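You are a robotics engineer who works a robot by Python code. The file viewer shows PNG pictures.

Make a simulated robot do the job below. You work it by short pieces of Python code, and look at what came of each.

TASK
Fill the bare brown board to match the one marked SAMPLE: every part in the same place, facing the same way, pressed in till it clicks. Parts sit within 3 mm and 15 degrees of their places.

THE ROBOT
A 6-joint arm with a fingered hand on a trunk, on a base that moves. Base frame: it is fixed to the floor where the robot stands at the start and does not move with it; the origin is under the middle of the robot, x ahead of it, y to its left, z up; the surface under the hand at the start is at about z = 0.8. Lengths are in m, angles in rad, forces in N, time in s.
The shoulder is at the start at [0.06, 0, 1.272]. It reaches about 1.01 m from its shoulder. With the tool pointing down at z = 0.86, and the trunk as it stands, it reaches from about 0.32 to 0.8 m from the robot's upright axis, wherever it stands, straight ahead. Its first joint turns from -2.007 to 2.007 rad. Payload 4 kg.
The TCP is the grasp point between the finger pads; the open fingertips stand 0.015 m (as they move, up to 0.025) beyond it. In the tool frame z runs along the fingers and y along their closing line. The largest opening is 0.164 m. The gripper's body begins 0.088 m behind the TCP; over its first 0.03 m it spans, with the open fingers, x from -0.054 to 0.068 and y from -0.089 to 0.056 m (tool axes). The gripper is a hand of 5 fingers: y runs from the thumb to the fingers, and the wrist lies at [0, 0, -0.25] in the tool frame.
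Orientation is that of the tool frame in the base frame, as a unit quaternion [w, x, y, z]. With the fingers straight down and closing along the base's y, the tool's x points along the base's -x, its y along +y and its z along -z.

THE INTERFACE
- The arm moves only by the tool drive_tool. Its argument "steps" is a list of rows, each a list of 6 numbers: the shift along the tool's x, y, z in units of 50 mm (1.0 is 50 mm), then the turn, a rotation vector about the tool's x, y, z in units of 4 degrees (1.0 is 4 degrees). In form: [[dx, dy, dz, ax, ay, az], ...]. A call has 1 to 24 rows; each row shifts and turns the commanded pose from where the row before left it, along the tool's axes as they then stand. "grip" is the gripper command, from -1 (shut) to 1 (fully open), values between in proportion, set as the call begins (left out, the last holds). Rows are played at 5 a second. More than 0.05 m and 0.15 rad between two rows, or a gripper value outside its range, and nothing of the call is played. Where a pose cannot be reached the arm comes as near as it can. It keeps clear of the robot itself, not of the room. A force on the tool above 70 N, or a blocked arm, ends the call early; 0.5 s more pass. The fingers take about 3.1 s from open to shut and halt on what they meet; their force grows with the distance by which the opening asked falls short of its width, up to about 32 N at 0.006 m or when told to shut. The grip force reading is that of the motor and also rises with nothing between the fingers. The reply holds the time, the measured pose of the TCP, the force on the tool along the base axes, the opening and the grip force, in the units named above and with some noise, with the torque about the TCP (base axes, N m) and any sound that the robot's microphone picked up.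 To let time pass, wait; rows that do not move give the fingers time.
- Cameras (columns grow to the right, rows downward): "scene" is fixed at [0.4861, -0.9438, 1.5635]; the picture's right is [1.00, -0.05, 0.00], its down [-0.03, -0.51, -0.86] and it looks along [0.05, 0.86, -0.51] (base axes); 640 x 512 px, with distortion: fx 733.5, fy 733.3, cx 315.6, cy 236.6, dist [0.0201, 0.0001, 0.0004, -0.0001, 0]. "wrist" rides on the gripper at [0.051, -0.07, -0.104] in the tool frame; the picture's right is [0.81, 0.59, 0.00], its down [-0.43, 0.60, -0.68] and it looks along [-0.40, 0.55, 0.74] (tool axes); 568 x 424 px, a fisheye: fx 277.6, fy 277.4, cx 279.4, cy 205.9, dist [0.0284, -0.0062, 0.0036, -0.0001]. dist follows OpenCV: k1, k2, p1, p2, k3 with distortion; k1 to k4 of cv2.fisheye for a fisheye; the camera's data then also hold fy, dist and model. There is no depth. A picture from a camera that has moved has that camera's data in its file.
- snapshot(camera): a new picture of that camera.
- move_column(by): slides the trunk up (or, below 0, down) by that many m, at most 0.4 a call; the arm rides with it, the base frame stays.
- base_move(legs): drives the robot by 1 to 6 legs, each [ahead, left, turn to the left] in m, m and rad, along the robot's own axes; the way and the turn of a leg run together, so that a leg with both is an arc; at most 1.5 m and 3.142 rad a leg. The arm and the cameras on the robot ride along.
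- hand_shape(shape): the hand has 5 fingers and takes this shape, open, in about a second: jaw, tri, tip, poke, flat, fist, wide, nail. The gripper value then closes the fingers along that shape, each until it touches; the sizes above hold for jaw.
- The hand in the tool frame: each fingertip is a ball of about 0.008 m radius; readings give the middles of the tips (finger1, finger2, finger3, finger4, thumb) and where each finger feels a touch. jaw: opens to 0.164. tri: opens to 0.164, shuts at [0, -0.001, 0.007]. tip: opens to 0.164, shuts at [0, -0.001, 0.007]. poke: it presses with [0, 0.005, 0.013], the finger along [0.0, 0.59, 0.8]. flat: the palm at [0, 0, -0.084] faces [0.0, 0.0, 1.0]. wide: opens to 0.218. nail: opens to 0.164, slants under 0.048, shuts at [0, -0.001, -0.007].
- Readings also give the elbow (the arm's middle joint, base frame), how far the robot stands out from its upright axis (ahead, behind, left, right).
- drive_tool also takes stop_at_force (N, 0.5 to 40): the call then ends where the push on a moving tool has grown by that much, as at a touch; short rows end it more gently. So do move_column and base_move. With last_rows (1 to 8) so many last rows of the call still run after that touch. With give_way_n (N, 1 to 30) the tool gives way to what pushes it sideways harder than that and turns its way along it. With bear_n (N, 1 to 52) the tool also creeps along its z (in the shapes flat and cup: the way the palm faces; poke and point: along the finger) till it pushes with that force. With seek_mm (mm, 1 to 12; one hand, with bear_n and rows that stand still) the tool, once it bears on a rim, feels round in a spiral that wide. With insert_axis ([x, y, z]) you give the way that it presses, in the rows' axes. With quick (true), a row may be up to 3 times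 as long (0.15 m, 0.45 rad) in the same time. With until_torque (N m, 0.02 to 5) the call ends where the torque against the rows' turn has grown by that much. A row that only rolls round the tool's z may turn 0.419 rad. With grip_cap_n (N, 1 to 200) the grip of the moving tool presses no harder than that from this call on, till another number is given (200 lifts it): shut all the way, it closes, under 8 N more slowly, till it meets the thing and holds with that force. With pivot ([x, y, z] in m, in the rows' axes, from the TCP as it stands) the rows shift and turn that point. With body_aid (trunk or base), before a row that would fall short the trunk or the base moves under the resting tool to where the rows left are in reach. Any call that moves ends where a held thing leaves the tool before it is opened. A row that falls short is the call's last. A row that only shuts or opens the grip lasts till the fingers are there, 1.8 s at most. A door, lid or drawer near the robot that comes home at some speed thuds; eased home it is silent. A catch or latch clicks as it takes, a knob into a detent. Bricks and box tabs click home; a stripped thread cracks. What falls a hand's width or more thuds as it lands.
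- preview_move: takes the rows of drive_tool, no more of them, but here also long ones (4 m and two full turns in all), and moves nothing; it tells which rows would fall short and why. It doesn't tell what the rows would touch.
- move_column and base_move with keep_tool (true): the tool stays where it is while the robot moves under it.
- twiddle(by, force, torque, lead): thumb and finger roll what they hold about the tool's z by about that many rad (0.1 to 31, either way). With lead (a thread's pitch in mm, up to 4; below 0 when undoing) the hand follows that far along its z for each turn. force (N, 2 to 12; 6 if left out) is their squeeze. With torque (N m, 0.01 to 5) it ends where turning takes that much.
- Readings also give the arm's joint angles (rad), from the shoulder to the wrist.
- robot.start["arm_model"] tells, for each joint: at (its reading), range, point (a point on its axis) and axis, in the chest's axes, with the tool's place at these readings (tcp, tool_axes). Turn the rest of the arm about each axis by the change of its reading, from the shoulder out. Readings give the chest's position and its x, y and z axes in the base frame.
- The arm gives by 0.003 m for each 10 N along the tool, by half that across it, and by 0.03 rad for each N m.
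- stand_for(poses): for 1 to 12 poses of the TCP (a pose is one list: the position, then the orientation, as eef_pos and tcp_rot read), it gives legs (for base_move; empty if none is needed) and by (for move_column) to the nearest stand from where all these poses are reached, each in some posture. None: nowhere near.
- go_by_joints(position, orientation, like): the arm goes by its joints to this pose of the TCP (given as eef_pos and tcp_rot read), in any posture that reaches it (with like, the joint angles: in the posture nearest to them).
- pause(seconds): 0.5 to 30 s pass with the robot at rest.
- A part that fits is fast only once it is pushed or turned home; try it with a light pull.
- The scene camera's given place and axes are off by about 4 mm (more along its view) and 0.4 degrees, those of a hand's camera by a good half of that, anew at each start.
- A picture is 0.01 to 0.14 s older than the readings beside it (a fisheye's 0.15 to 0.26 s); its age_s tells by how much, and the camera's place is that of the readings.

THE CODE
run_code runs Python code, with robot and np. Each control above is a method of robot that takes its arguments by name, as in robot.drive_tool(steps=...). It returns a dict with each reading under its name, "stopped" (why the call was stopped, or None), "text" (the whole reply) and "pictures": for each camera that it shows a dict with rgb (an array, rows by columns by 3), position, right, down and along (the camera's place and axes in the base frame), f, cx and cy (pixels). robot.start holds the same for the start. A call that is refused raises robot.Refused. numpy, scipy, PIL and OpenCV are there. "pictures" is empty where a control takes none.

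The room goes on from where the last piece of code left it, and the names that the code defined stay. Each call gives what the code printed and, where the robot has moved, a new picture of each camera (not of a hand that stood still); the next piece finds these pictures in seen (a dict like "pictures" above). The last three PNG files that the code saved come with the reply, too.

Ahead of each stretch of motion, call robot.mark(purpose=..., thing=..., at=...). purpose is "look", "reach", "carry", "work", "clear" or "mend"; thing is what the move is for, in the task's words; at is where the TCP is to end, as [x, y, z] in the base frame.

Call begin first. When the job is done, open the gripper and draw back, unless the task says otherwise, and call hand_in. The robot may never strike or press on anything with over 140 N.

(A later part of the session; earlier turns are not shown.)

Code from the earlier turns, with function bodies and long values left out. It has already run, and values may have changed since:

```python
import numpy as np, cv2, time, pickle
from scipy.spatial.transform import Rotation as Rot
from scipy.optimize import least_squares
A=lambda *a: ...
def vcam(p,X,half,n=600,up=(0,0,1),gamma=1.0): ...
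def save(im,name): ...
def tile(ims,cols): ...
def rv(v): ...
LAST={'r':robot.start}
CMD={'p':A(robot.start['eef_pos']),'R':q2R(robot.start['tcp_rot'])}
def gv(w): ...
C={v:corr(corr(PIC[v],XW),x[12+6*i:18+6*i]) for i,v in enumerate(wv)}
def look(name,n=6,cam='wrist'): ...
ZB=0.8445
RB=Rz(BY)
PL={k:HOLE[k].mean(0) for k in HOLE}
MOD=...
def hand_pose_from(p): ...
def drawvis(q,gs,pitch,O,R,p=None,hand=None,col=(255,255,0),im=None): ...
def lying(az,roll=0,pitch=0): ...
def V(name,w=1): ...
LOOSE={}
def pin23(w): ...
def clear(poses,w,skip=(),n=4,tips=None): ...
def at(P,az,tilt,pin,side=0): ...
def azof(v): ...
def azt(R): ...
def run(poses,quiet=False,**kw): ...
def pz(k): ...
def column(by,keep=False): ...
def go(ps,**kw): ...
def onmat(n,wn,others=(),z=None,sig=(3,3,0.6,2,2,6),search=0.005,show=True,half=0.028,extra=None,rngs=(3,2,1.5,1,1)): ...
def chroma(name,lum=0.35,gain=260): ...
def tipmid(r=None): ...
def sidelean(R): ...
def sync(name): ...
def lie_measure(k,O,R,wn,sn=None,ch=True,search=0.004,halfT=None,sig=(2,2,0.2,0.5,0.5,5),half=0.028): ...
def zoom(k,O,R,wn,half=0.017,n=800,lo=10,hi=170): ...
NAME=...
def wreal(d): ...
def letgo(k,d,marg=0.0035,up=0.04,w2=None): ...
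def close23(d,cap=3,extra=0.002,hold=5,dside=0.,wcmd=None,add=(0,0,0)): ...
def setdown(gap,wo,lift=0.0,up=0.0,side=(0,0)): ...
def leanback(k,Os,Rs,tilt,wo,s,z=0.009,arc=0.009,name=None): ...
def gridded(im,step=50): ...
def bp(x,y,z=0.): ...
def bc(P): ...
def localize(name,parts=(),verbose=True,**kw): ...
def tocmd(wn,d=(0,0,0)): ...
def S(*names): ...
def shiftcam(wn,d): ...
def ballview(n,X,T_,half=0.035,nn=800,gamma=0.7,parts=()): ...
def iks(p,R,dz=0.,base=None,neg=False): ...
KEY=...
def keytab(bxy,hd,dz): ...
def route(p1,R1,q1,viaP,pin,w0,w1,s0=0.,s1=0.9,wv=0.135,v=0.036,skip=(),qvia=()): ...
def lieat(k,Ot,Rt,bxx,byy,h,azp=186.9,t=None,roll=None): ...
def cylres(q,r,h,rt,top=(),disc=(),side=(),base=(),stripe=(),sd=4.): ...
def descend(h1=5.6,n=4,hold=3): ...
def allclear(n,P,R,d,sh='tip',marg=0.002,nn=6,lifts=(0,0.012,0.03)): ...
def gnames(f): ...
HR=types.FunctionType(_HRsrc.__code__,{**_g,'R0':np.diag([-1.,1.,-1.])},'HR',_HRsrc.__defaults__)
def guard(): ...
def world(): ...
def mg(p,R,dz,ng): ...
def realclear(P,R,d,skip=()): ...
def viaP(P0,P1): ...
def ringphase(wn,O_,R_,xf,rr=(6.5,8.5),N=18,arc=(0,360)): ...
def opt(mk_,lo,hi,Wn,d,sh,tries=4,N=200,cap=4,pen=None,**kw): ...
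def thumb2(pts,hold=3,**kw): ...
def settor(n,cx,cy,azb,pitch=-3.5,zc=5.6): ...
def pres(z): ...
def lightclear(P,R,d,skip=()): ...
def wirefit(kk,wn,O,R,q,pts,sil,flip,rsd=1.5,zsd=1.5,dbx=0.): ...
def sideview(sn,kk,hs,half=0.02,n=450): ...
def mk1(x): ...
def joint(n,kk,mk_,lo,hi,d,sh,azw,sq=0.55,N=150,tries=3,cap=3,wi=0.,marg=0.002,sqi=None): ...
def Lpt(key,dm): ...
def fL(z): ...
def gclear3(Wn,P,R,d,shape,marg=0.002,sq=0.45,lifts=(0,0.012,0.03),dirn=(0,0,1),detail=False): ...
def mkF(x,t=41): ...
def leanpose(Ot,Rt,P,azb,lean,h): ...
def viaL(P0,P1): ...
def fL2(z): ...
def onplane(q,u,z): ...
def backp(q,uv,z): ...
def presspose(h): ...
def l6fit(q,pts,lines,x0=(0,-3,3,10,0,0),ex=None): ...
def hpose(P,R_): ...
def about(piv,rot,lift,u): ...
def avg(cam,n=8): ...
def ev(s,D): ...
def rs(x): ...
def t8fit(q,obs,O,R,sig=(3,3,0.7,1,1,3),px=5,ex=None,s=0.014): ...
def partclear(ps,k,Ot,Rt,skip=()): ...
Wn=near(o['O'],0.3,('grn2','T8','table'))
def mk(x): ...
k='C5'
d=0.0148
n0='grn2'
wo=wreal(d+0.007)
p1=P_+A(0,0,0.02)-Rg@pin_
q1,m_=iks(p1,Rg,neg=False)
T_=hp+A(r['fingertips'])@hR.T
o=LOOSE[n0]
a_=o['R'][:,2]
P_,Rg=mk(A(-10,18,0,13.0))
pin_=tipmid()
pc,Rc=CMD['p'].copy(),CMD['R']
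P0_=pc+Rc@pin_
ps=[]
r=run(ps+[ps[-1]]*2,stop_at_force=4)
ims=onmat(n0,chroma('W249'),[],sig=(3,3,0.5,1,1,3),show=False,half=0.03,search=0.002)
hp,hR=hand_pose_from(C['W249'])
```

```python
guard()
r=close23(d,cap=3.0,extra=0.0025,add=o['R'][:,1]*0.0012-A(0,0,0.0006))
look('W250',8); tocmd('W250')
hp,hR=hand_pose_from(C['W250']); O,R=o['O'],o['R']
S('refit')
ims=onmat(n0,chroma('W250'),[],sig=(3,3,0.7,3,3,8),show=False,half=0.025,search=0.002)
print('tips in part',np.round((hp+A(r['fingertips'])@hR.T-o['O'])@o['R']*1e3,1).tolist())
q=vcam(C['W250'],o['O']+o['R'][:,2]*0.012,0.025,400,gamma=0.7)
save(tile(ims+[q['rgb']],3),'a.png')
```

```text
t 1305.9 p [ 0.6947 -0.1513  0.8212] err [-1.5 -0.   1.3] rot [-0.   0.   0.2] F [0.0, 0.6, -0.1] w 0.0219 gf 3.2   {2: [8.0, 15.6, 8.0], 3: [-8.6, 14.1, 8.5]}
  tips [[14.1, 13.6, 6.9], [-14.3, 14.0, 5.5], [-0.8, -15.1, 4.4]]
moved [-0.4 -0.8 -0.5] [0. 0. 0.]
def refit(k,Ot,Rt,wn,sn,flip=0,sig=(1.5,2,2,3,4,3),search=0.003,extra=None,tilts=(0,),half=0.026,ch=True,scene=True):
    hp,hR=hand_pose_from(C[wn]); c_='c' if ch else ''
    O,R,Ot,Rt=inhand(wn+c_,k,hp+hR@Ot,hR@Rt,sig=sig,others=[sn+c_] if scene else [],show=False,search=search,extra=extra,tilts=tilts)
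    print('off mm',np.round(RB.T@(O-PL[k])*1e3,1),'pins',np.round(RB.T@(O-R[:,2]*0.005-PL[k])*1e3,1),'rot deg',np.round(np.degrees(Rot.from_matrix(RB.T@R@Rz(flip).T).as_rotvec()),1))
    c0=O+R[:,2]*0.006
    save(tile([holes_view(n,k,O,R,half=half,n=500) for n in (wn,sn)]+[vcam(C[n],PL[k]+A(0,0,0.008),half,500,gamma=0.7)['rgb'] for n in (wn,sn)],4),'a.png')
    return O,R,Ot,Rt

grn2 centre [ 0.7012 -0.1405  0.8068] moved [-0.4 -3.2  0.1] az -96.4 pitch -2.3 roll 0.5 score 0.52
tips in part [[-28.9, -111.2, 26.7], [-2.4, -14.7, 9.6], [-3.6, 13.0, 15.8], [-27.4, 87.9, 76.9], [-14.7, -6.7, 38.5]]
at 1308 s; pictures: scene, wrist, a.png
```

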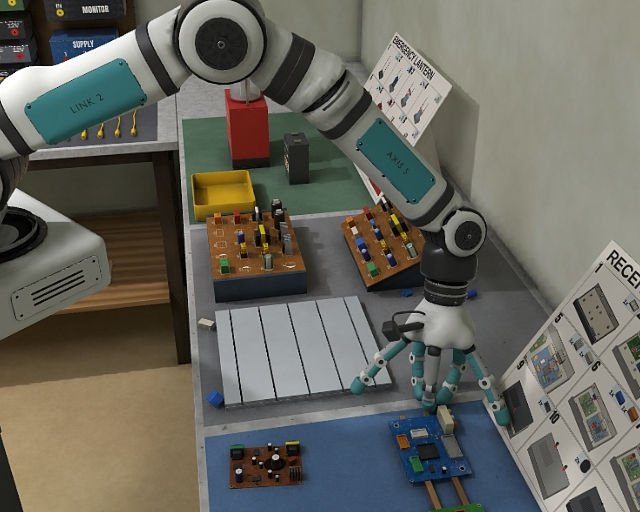

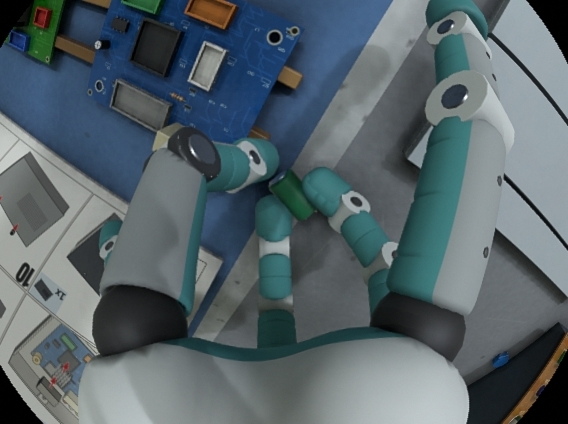

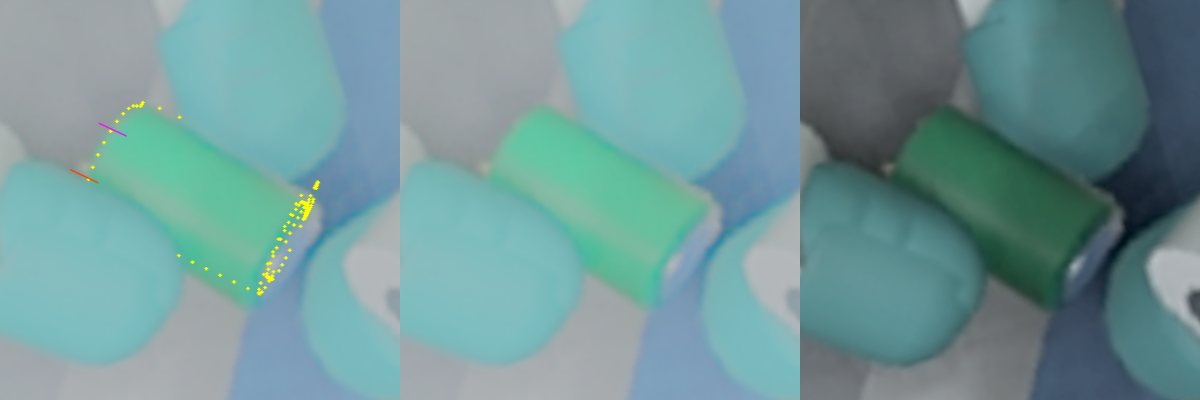

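```python
guard()
QQ=vcam(C['W250'],o['O']+o['R'][:,2]*0.012,0.02,900,gamma=0.65); save(gridded(QQ['rgb']),'a.png'); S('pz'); print(pz('C5'))
```

```text
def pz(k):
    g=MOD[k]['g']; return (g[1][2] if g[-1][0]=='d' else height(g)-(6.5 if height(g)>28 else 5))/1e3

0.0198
at 1308 s; pictures: a.png
```

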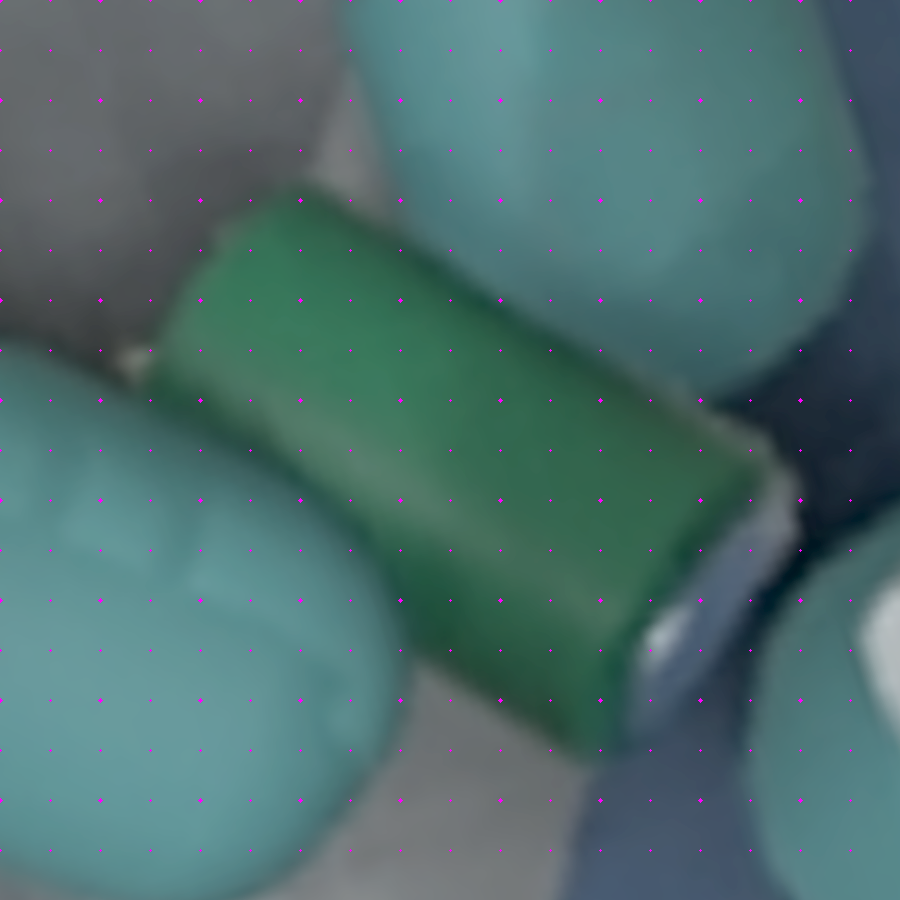

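```python
guard()
def cylfit(q,res_,O,R,wn,sig=(2,2,0.5,4,4,8),s=0.012,cen=0.3,sp=None,show=True,kk=None):
    kk=kk or k; hp,hR=hand_pose_from(C[wn]); c0=O+R[:,2]*s; tm=hp+hR@tipmid()
    def fn(z):
        Rr=rv(RB@np.radians(z[3:]*A(sig[3:])))@R; return c0+RB@(z[:3]*A(sig[:3]))/1e3-Rr[:,2]*s,Rr
    def ex(O_,R_):
        s_=(tm-O_)@R_[:,2]; out=[(hR.T@(O_+R_[:,2]*s_-tm))[0]*1e3/cen] if cen else []
        return out+([(s_*1e3-sp[0])/sp[1]] if sp else [])
    so=least_squares(lambda z:np.r_[res_(*fn(z)),z,ex(*fn(z))],np.zeros(6)); O2,R2=fn(so.x)
    print('res',np.round(res_(O2,R2),1),'moved',np.round(so.x*A(sig),1)); print('tips in part',np.round((hp+A(LAST['r']['fingertips'])[[1,2]]@hR.T-O2)@R2*1e3,1).tolist(),'axis in hand',np.round(hR.T@R2[:,2],3),'y',np.round(hR.T@R2[:,1],2))
    if show: save(drawvis(q,MOD[kk]['g'],MOD[kk]['pitch'],O2,R2,C[wn],V(wn)[1]),'a.png')
    return O2,R2,hR.T@(O2-hp),hR.T@R2
res_=cylres(QQ,7.4,24.8,5.1,top=[(600,762),(615,650),(690,540)],disc=[(628,730),(645,620),(700,665),(785,555)],side=[(320,185),(420,248),(640,372),(420,655),(560,745)],base=[(285,185),(220,245),(165,330)])
O,R,Ot,Rt=cylfit(QQ,res_,O,R,'W250',sig=(3,3,0.5,4,4,8))
print(azof(R[:,2]),np.round(bc(O),1))
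for bxx,byy in ((-78.5,-15),(-78.5,-10),(-78.5,20)):
    p1,R1,Os,Rs=lieat(k,Ot,Rt,bxx,byy,0.0); print(np.round(azt(R1),1),'side %.1f'%sidelean(R1),np.round(RB.T@Rs[:,1],2),clear([(p1,R1)],0.03,n=3,skip=(n0,),tips=A(r['fingertips'])),mg(p1,R1,0,False))
```

```text
res [ 0.1 -1.1 -1.5  1.4  3.4 -0.4  5.7  2.6  1.4  0.9  1.2  1.  -2.4  1.8  0.5] moved [-2.3 -3.8  1.4 -3.3  1.1 -6.9]
tips in part [[-1.2, -13.9, 11.4], [-2.2, 14.5, 12.2]] axis in hand [-0.053 -0.967  0.248] y [-1.    0.05 -0.02]
-107.60333156029532 [ 201.9 -418.8    8.4]
[ 3.9 14.3] side -0.5 [-0.   -1.    0.02] [(-0.6, 'board', 'f2.n', 0), (8.2, 'bL14', 'f3.1', 0), (9.2, 'bC13', 'f2.1', 0)] 0.52(q3)
[ 3.9 14.3] side -0.5 [-0.   -1.    0.02] [(-0.6, 'board', 'f2.n', 0), (7.9, 'bL14', 'f3.1', 0), (10.7, 'bC13', 'f2.1', 0)] 0.53(q3)
[ 3.9 14.3] side -0.5 [-0.   -1.    0.02] [(-0.6, 'board', 'f2.n', 0), (12.9, 'bC13', 'f3.1', 0), (19.5, 'bL14', 'f3.2', 0)] 0.60(q3)
at 1308 s; pictures: a.png
```

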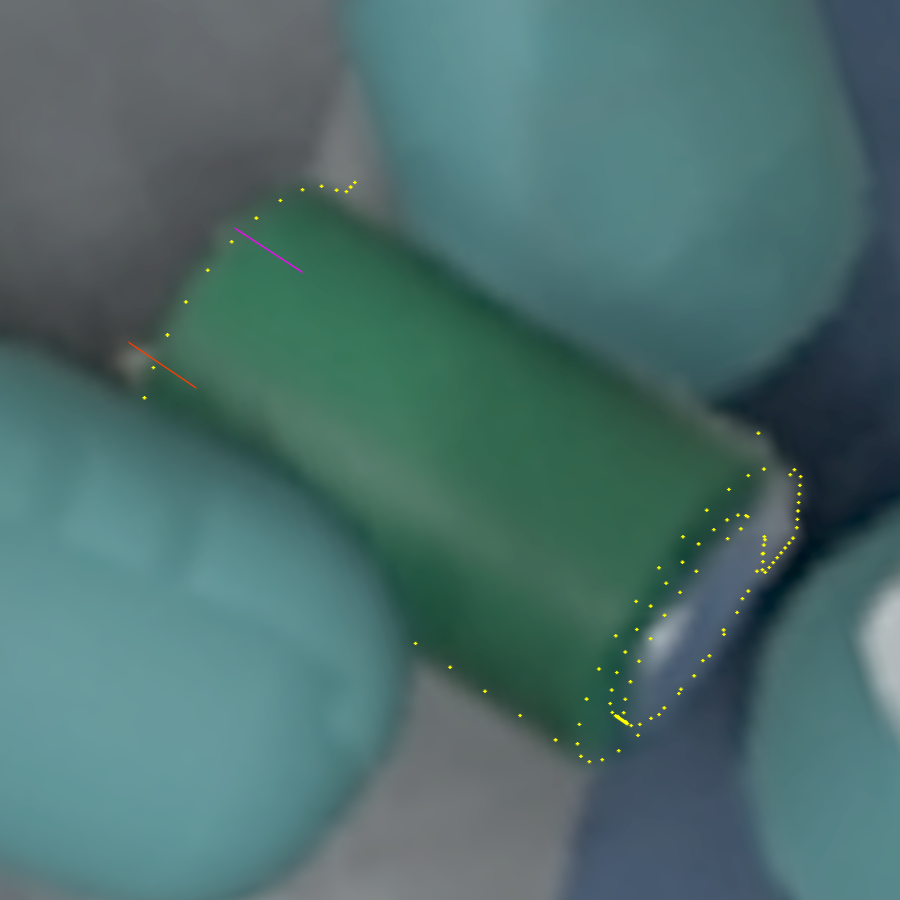

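```python
guard()
Rt=rv(A(np.radians(-1.5),0,0))@Rt if (rv(A(np.radians(-1.5),0,0))@Rt)[2,2]>Rt[2,2] else rv(A(np.radians(1.5),0,0))@Rt
p1,R1,Os,Rs=lieat(k,Ot,Rt,-78.5,-15,0.010); q1,m_=iks(p1,R1,neg=False); print(np.round(azt(R1),1),np.round(q1,2),m_)
pin_=tipmid(); print(np.round(bc(CMD['p']+CMD['R']@pin_),1),np.round(bc(p1+R1@pin_),1))
ps=route(p1,R1,q1,[(0.1,bp(199,-427,42)),(0.35,bp(120,-320,95)),(0.7,bp(-55,-110,112)),(0.9,bp(-90,-22,84))],pin_,0.026,0.026,s0=0.14,s1=0.85,skip=(n0,))
pcx=partclear(ps,k,Ot,Rt,skip=(n0,)); print(pcx)
if ps and pcx[0][0]>5:
    robot.mark(purpose='carry',thing=NAME[k],at=list(p1))
    r=go(ps+[ps[-1]]*2,grip_cap_n=4.0)
    look('W251',10); look('S120',8,'scene'); hp,hR=hand_pose_from(C['W251']); localize('W251',[(k,hp+hR@Ot,hR@Rt)]); hp,hR=hand_pose_from(C['W251']); O,R=hp+hR@Ot,hR@Rt
    print('hand-cmd',np.round((hp-CMD['p'])*1e3,1),'base',np.round(bc(O),1))
    q,im=zoom(k,O,R,'W251',half=0.022,n=800,lo=8,hi=170); QQ=q; q2,im2=zoom(k,O,R,'S120',half=0.03,n=800,lo=8,hi=200)
    save(tile([gridded(im),im2],2),'a.png')
```

```text
[ 3.9 15.8] [-0.03  0.6   0.    2.04  0.27  0.73  0.53] 0.5285855376938109
[ 197.3 -429.6   10.7] [-90.3 -15.3  64.9]
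19 rows every row is in reach [(6.5, 'pcb', 'th.0', 0), (8.7, 'board', 'f2.n', 18), (12.5, 'table', 'f2.n', 0), (13.6, 'bL14', 'f3.1', 18)]
[(4.0, 'pcb', 0), (10.0, 'board', 18), (31.6, 'bC13', 18), (31.6, 'bL14', 16), (34.4, 'bJ20', 15)]
at 1310 s; pictures: scene, wrist
```

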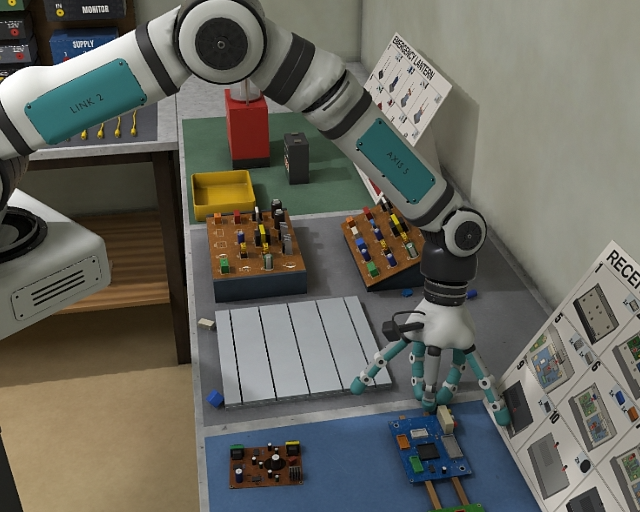

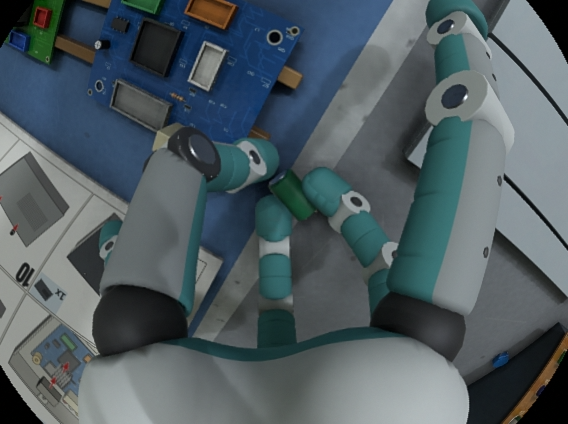

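```python
guard()
robot.mark(purpose='carry',thing=NAME[k],at=list(p1))
r=go(ps+[ps[-1]]*2,grip_cap_n=4.0)
look('W251',10); look('S120',8,'scene'); hp,hR=hand_pose_from(C['W251']); localize('W251',[(k,hp+hR@Ot,hR@Rt)]); hp,hR=hand_pose_from(C['W251']); O,R=hp+hR@Ot,hR@Rt
print('hand-cmd',np.round((hp-CMD['p'])*1e3,1),'base',np.round(bc(O),1))
q,im=zoom(k,O,R,'W251',half=0.022,n=800,lo=8,hi=170); QQ=q; q2,im2=zoom(k,O,R,'S120',half=0.03,n=800,lo=8,hi=200)
save(tile([gridded(im),im2],2),'a.png')
```

```text
t 1316.0 p [0.3524 0.2328 0.8737] err [-1.  -2.5  0.1] rot [-0.2 -0.1 -0. ] F [0.04, 0.11, -0.16] w 0.0205 gf 4.0   {2: [7.3, 14.7, 7.8], 3: [-7.8, 12.4, 8.2]}
  q [-0.028, 0.593, 0.0, 2.049, 0.271, 0.728, 0.525]
localize n 2 ['F17'] shift mm [-0.    0.4   0.72] rot mrad [-0.8  1.3 -1.7] px med 0.01 max 0.01 
hand-cmd [-1.2  0.4 -0. ] base [-79.6 -14.5  62.9]
at 1316 s; pictures: scene, wrist, a.png
```

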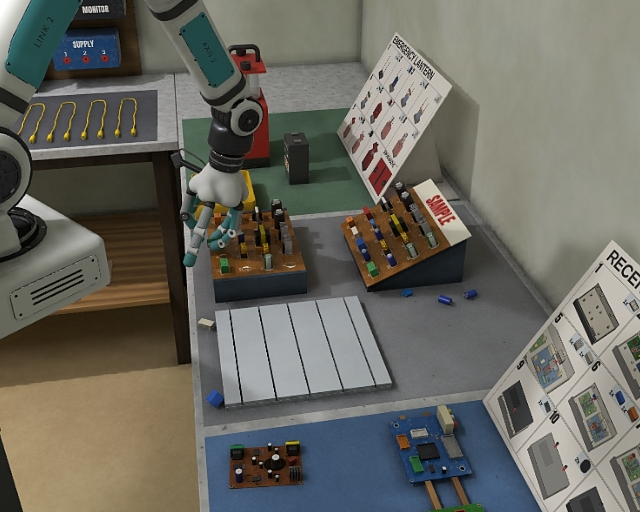

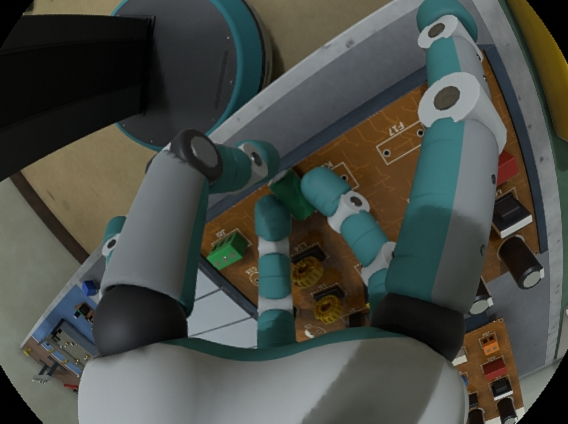

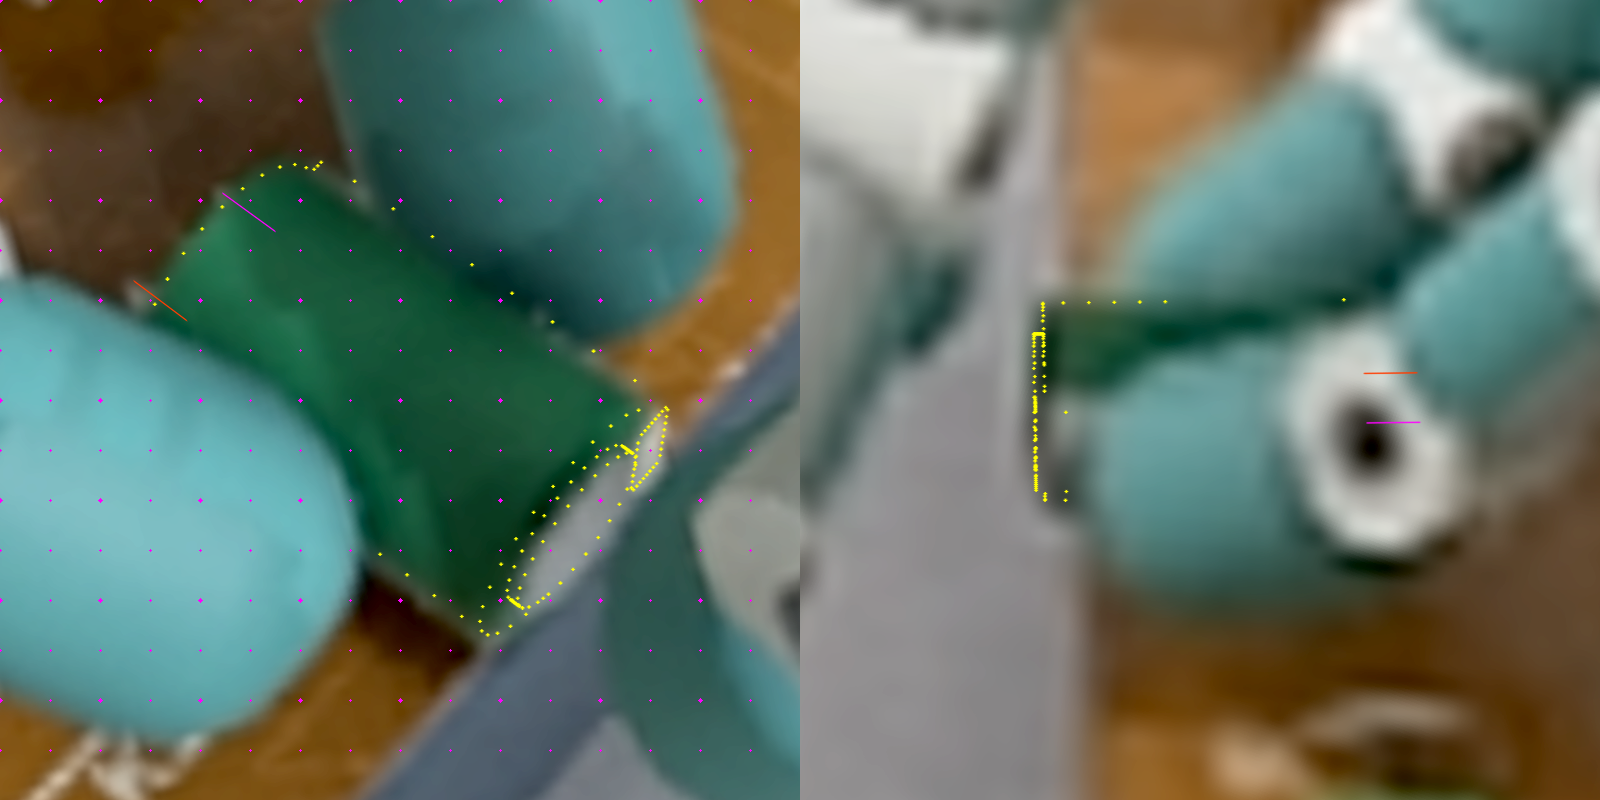

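```python
guard()
wo=wreal(d+0.0065); robot.mark(purpose='carry',thing=NAME[k],at=list(CMD['p']-A(0,0,0.0092)))
r=setdown(0.0092,wo,lift=0.001,side=(1.0,0))
Os,Rs=lie_measure(k,O+RB@A(0.001,0,0),lying(azof(R[:,2]),180) if np.dot(lying(azof(R[:,2]),180)[:,1],R[:,1])>0 else lying(azof(R[:,2]),0),'W252','S121')
```

```text
t 1317.0 p [0.3536 0.2337 0.8656] err [-0.8 -1.7  1. ] rot [-0.2 -0.1 -0. ] F [0.8, -0.7, 0.1] w 0.0205 gf 3.9   {2: [8.4, 15.3, 8.2], 3: [-8.0, 13.2, 7.9]}
t 1318.1 p [0.3435 0.2328 0.8688] err [-1.6 -2.   0.5] rot [-0.2 -0.1 -0. ] F [0.3, -0.7, -0.6] w 0.0433 gf 0.1   
  tips [[16.6, 24.3, 6.5], [-17.4, 24.1, 6.0], [0.2, -29.4, 6.8]]
localize n 3 ['F17', 'm'] shift mm [-0.73 -1.57 -0.22] rot mrad [ 0.6 -0.7  0.1] px med 0.06 max 0.17 pre [ 1.3  2.1 -0.4]
hand-cmd [-0.5 -0.1 -1. ]
st centre [0.3665 0.2355 0.8518] moved [ 2.3 -1.2 -0.1] az -173.8 pitch 0.4 roll -0.0 score 0.60
  in board frame [-76.4 -16.1   7.2] tips [-89.1 -15.7  10.2]
at 1318 s; pictures: scene, wrist, a.png
```

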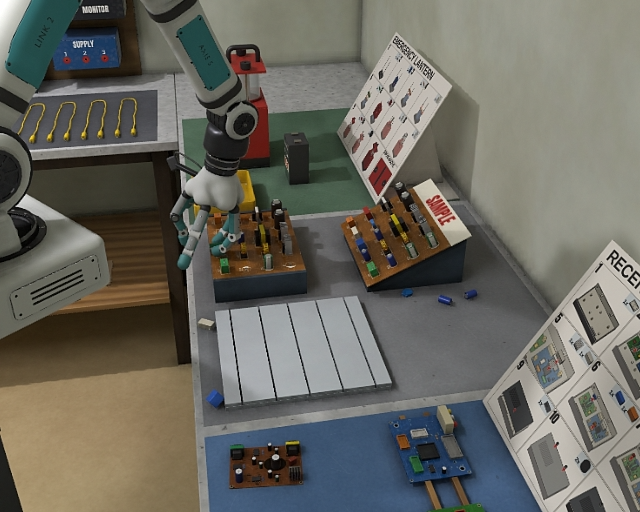

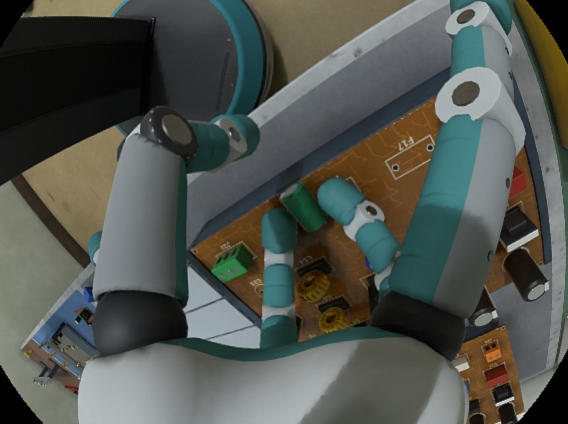

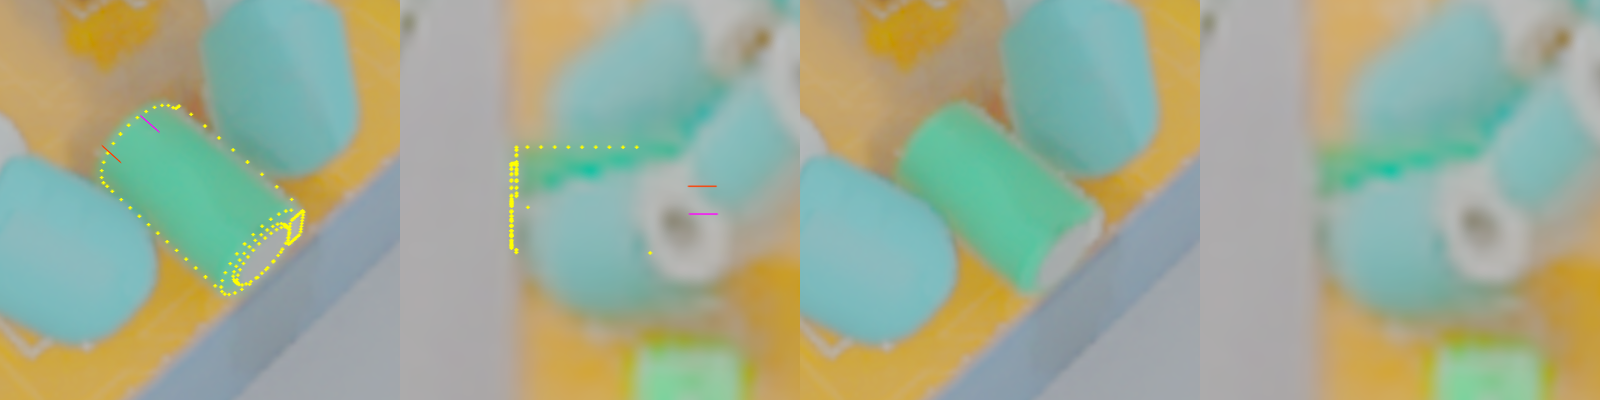

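```python
guard()
for t_ in (30,36,42):
    for s_ in (18,20.5):
        Rg=HR(6.9,t_,0); Pg=PL[k]+A(0,0,(s_-1.5)/1e3); print(t_,s_,[c[:3] for c in lightclear(Pg,Rg,d,skip=(n0,))[:3]],mg(Pg-Rg@pin23(0.03),Rg,0,False))
pin_=pin23(wo)
for t_ in (-50,-54,-58):
    Pp=Os+Rs[:,2]*0.0205; Pp[2]=ZB+0.0085; pb,Rb=at(Pp,azof(Rs[:,2])+180,t_,pin_); print(t_,clear([(pb,Rb)],wo,skip=(n0,),n=4),[c[:3] for c in lightclear(Pp,Rb,d,skip=(n0,))[:3]],mg(pb,Rb,0,True))
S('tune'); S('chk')
```

```text
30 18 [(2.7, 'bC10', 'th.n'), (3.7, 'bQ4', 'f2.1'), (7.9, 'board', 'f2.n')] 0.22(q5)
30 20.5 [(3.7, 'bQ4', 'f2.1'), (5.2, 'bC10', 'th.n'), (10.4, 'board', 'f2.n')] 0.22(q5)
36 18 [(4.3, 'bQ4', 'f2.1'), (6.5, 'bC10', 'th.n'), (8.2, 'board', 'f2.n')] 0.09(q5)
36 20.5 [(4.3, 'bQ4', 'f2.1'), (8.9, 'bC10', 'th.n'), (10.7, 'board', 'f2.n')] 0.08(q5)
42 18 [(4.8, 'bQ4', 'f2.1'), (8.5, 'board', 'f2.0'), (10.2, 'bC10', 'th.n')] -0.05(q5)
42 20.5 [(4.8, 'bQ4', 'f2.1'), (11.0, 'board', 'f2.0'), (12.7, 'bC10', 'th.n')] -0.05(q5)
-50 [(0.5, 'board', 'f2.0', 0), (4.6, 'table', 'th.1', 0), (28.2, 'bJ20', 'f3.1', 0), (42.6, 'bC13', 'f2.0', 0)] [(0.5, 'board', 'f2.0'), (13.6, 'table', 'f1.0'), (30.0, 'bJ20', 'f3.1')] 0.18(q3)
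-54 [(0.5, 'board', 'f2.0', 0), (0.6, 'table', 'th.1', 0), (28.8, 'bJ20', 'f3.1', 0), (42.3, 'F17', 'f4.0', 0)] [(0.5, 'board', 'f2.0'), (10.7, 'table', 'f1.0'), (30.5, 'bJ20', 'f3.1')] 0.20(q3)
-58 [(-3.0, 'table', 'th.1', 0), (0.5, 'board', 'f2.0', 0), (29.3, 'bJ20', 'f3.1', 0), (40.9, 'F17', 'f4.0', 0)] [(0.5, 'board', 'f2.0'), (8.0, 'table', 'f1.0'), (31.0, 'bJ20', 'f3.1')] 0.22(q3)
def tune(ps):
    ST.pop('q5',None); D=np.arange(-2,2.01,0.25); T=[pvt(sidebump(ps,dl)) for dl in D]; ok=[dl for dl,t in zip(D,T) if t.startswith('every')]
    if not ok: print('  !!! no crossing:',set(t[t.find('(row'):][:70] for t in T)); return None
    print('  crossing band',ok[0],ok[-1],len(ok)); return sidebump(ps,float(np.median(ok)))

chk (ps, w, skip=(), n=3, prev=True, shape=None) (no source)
at 1318 s; pictures: none, as the robot has not moved
```

```python
guard()
def kp(P,az,t,w=0.03): R_=HR(az,t,0); return (P-R_@pin23(w),R_)
KEY.clear()
KEY.update(lie=kp(bp(-90,-15,55),6.9,18),back=kp(bp(-97,-16,54),6.9,-53,0.04),C5=kp(PL['C5']+A(0,0,0.03),6.9,38),blu1=kp(bp(298,-195,20),-60,52),blu2=kp(bp(345,-200,20),23,20),V12=kp(bp(240,-180,20),-40,5),C15=kp(PL['C15']+A(0,0,0.03),6.9,34),
  V12i=kp(PL['V12']+A(0,0,0.015),186.9,33),ped=kp(bp(-80,93,70),6.9,-50),F17i=kp(PL['F17']+A(0,0,0.015),186.9,36))
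b_=LAST['r']['robot x, y, heading']; print(b_)
for bxy,hd in (((0.063,-0.135),45),((0.09,-0.1),45),((0.10,-0.05),30),((0.12,0.0),0),((0.12,0.0),20),((0.11,0.04),0),((0.08,-0.05),20)):
    for dz_ in (0,0.1): keytab(bxy,hd,dz_)
```

```text
[0.0627, -0.1355, 0.787]
(0.063, -0.135) 45 0 lie 0.55/0.01 back -0.08/0.19 C5 0.03/-0.05 blu1 -- blu2 -- V12 0.55/-0.18 C15 0.26/-0.02 V12i 0.41/0.41 ped 0.18/0.46 F17i 0.35/0.35
(0.063, -0.135) 45 0.1 lie 0.64/0.07 back 0.07/0.38 C5 0.13/-0.05 blu1 -- blu2 -- V12 0.64/-0.17 C15 0.40/0.00 V12i 0.52/0.23 ped 0.01/0.56 F17i 0.47/0.11
(0.09, -0.1) 45 0 lie 0.40/0.03 back 0.03/0.10 C5 0.11/-0.07 blu1 -0.29/-0.29 blu2 -- V12 0.64/-0.18 C15 0.33/-0.03 V12i 0.28/0.28 ped 0.08/0.35 F17i 0.23/0.23
(0.09, -0.1) 45 0.1 lie 0.50/0.12 back 0.19/0.30 C5 0.22/-0.06 blu1 -- blu2 -- V12 0.74/-0.16 C15 0.48/-0.00 V12i 0.39/0.05 ped -0.10/0.50 F17i 0.35/-0.04
(0.1, -0.05) 30 0 lie 0.28/0.04 back 0.01/0.01 C5 0.17/-0.09 blu1 -0.20/-0.20 blu2 -0.15/-0.21 V12 0.70/-0.17 C15 0.39/-0.05 V12i 0.16/0.16 ped -0.02/0.24 F17i 0.11/0.11
(0.1, -0.05) 30 0.1 lie 0.38/0.07 back 0.22/0.22 C5 0.30/-0.08 blu1 -- blu2 -- V12 0.81/-0.16 C15 0.55/-0.02 V12i 0.28/-0.11 ped -0.06/0.40 F17i 0.24/-0.08
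(0.12, 0.0) 0 0 lie 0.18/0.08 back -0.03/-0.03 C5 0.23/-0.10 blu1 -0.12/-0.12 blu2 0.04/-0.20 V12 0.76/-0.17 C15 0.39/-0.05 V12i 0.07/0.07 ped -0.08/0.19 F17i 0.04/0.04
(0.12, 0.0) 0 0.1 lie 0.28/-0.02 back 0.19/0.19 C5 0.37/-0.08 blu1 -0.14/-0.14 blu2 0.07/-0.20 V12 0.88/-0.14 C15 0.48/-0.04 V12i 0.20/-0.06 ped 0.00/0.30 F17i 0.17/0.02
(0.12, 0.0) 20 0 lie 0.14/0.06 back -0.07/-0.07 C5 0.23/-0.12 blu1 -0.15/-0.15 blu2 0.04/-0.19 V12 0.76/-0.17 C15 0.37/-0.08 V12i 0.02/0.02 ped -0.14/0.13 F17i -0.01/-0.01
(0.12, 0.0) 20 0.1 lie 0.25/-0.06 back 0.16/0.16 C5 0.37/-0.11 blu1 -0.19/-0.19 blu2 0.06/-0.19 V12 0.88/-0.15 C15 0.47/-0.06 V12i 0.16/0.00 ped 0.07/0.31 F17i 0.13/0.08
(0.11, 0.04) 0 0 lie 0.12/0.03 back -0.11/-0.11 C5 0.23/-0.15 blu1 -0.19/-0.19 blu2 0.03/-0.19 V12 0.75/-0.17 C15 0.36/-0.12 V12i -0.02/-0.02 ped -0.08/0.08 F17i -0.06/-0.06
(0.11, 0.04) 0 0.1 lie 0.23/-0.09 back 0.13/0.13 C5 0.37/-0.14 blu1 -- blu2 0.04/-0.18 V12 0.87/-0.15 C15 0.46/-0.09 V12i 0.12/0.05 ped 0.13/0.26 F17i 0.09/0.09
(0.08, -0.05) 20 0 lie 0.33/0.02 back 0.03/0.03 C5 0.13/-0.09 blu1 -0.27/-0.27 blu2 -- V12 0.66/-0.18 C15 0.36/-0.05 V12i 0.20/0.20 ped 0.00/0.27 F17i 0.15/0.15
(0.08, -0.05) 20 0.1 lie 0.43/0.10 back 0.24/0.24 C5 0.26/-0.08 blu1 -- blu2 -- V12 0.77/-0.16 C15 0.51/-0.03 V12i 0.32/-0.06 ped -0.09/0.43 F17i 0.27/-0.13
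at 1318 s; pictures: none, as the robot has not moved
```

```python
guard()
wo=wreal(d+0.0055); LOOSE[n0].update(O=Os,R=Rs)
Pp=leanback(k,Os,Rs,-52,wo,0.0205,z=0.0085+0.012,arc=0.008)
if Pp is not None:
    r=column(0.1,keep=True)
    look('W253',10); localize('W253',[(k,Os,Rs)]); hp,hR=hand_pose_from(C['W253']); print('hand-cmd',np.round((hp-CMD['p'])*1e3,1),np.round(np.degrees(Rot.from_matrix(hR@CMD['R'].T).as_rotvec()),1))
    print('tips in part',np.round((hp+A(LAST['r']['fingertips'])@hR.T-Os)@Rs*1e3,1).tolist())
    q,im=zoom(k,Os,Rs,'W253',half=0.025,n=800,lo=8,hi=170); QQ=q; save(gridded(im),'a.png')
```

```text
q [-0.66  0.76  0.    2.39  1.32 -0.91  0.02] 0.17 from [-0.04  0.61  0.    2.06  0.28  0.71  0.52]
13 rows, max 5 mm 0.12 rad clear [(0.4, 'grn2', 'f3.0', 0), (0.4, 'st', 'f3.0', 0), (1.4, 'board', 'f3.n', 0)]
  thumb etc. clear 15.5
  crossing band -0.75 0.25 5
t 1321.3 p [0.3375 0.2315 0.8523] err [-1.3 -0.9  1.2] rot [ 0.  -0.1  0.4] F [-0.2, 0.3, 0.1] w 0.0401 gf 0.0   
  q [-0.66, 0.756, 0.0, 2.402, 1.319, -0.913, 0.023]
t 1323.3 p [0.3382 0.2305 0.8514] err [-0.6 -1.9  0.3] rot [ 0.1 -0.1  0.3] F [-0.1, -0.1, -0.1] w 0.0401 gf 0.0   
  chest [0.061, -0.1332, 1.2777]
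localize: too few
hand-cmd [-0.6 -1.2  0.5] [ 0.  -0.   0.2]
tips in part [[22.7, -112.2, 72.8], [-13.5, -15.8, 21.9], [-13.5, 18.5, 20.2], [22.5, 112.2, 69.7], [26.9, 1.2, 52.6]]
at 1323 s; pictures: scene, wrist, a.png
```

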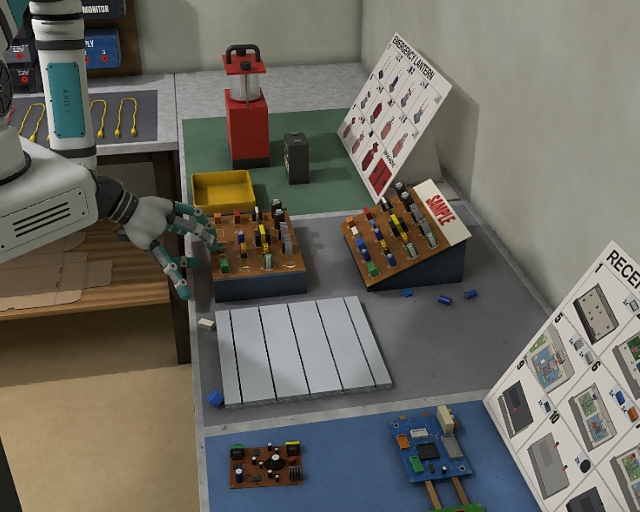

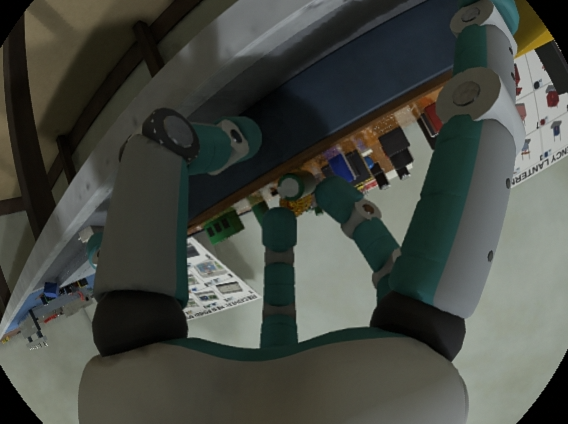

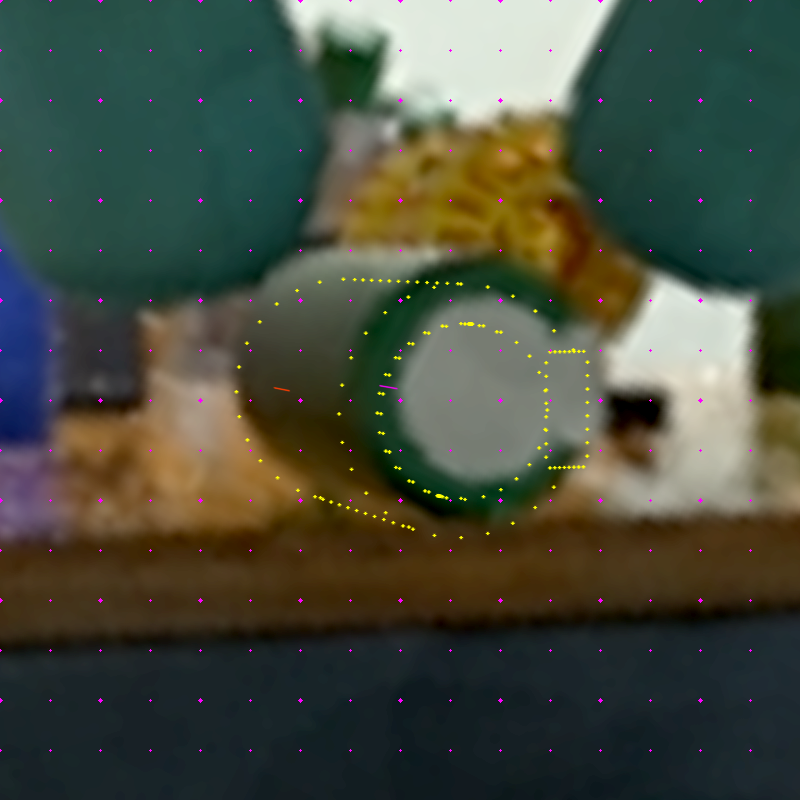

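```python
guard()
def camfit(q,res_,O,R,wn,sd=(1.0,2,2)):
    so=least_squares(lambda x:np.r_[res_(O+RB@x/1e3,R),x/A(sd)],np.zeros(3)); print('part seen off by',np.round(so.x,2),'res',np.round(so.fun[:-3],1)); shiftcam(wn,-RB@so.x/1e3)
    hp,hR=hand_pose_from(C[wn]); print('hand-cmd (board)',np.round(RB.T@(hp-CMD['p'])*1e3,1)); return hp,hR
res_=cylres(QQ,7.4,24.8,5.1,top=[(355,400),(400,283),(480,256),(470,520),(395,488),(545,490)],disc=[(397,385),(478,292),(475,483),(420,322),(420,452)],base=[(238,370),(262,280)],side=[(370,248)])
hp,hR=camfit(QQ,res_,Os,Rs,'W253'); sync('W253')
pin_=tipmid(); Pg=Os+Rs[:,2]*0.0205; Pg[2]=ZB+0.0088; pc,Rc=CMD['p'].copy(),CMD['R']; pg=Pg-Rc@pin_; print(np.round(RB.T@(pg-pc)*1e3,1),clear([(pg,Rc)],wo,skip=(n0,),n=3))
ps=[(pc+(pg-pc)*A(min(1,2.5*u),min(1,2.5*u),u),Rc) for u in (0.25,0.6,0.88,1)]
r=run(ps+[ps[-1]]*2,stop_at_force=4); print(r['stopped'],r.get('touch'))
look('W254',8); tocmd('W254'); q,im=zoom(k,Os,Rs,'W254',half=0.025,n=800,lo=8,hi=170); QQ=q; save(gridded(im),'a.png')
```

```text
part seen off by [-2.41  0.13  1.64] res [-1.3 -0.3 -0.   1.6  0.2  0.7 -1.4  1.   2.1 -0.4 -0.3  1.3  3.7 -1.7]
hand-cmd (board) [ 1.7 -1.2 -1.1]
[ -1.9   1.5 -10.4] [(1.0, 'board', 'f2.0', 0), (4.0, 'table', 'th.1', 0), (29.3, 'bJ20', 'f3.1', 0)]
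t 1324.7 p [0.3355 0.232  0.8412] err [-3.1 -0.6  1.6] rot [ 0.1 -0.1  0.3] F [-0.1, -0.21, 0.03] w 0.0401 gf 0.0   
None None
moved [ 3.5  0.5 -1.4] [0. 0. 0.]
at 1325 s; pictures: scene, wrist, a.png
```

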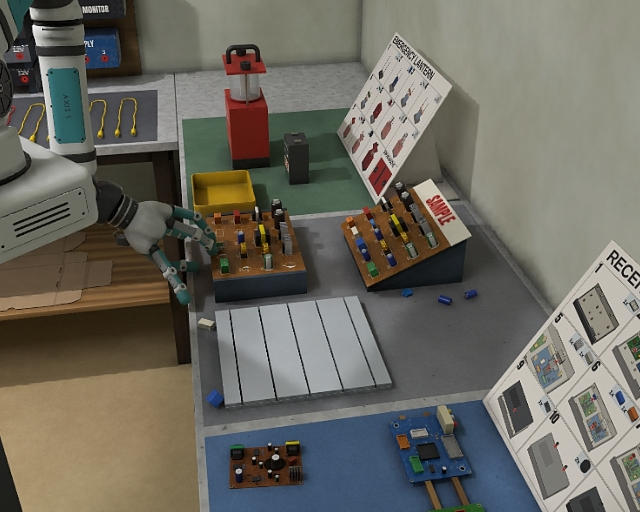

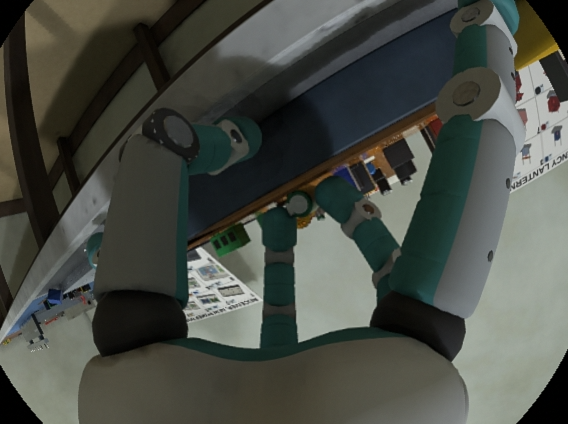

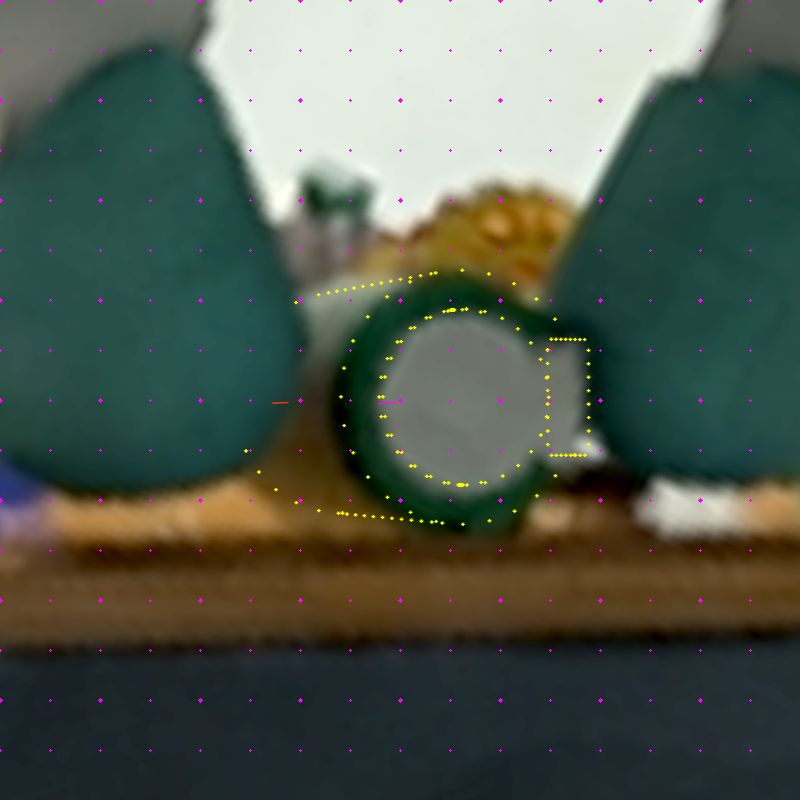

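```python
guard()
r=close23(d,3.5,extra=0.0025,add=RB@A(1.5,-0.5,-0.4)/1e3)
look('W255',8); tocmd('W255',RB@A(-1.5,0,0)/1e3); q,im=zoom(k,Os,Rs,'W255',half=0.025,n=800,lo=8,hi=170); QQ=q; look('S122',8,'scene')
hp,hR=hand_pose_from(C['W255']); T_=hp+A(r['fingertips'])@hR.T; print('tips in part',np.round((T_-Os)@Rs*1e3,1).tolist(),r.get('touch'))
save(tile([gridded(im),ballview('S122',Os+Rs[:,2]*0.015,T_[[1,2,4]],half=0.035,parts=[(k,Os,Rs)])],2),'a.png')
```

```text
t 1326.6 p [0.3417 0.2316 0.8462] err [-2.1 -1.1  2.2] rot [ 0.  -0.1  0.4] F [0.0, 0.1, 2.0] w 0.0245 gf 3.7   {2: [8.9, 13.7, 8.2], 3: [-9.5, 13.3, 7.5]}
  tips [[13.6, 14.9, 7.2], [-13.9, 14.7, 5.7], [0.1, -16.2, 6.1]]
moved [ 1.  -2.  -0.9] [-1.5 -0.2  0. ]
tips in part [[32.7, -99.1, 57.1], [0.6, -13.4, 21.9], [-0.1, 14.1, 23.2], [33.3, 102.3, 56.9], [24.6, 0.2, 41.7]] [None, [0.0089, 0.0137, 0.0082], [-0.0095, 0.0133, 0.0075], None, None]
at 1332 s; pictures: scene, wrist, a.png
```

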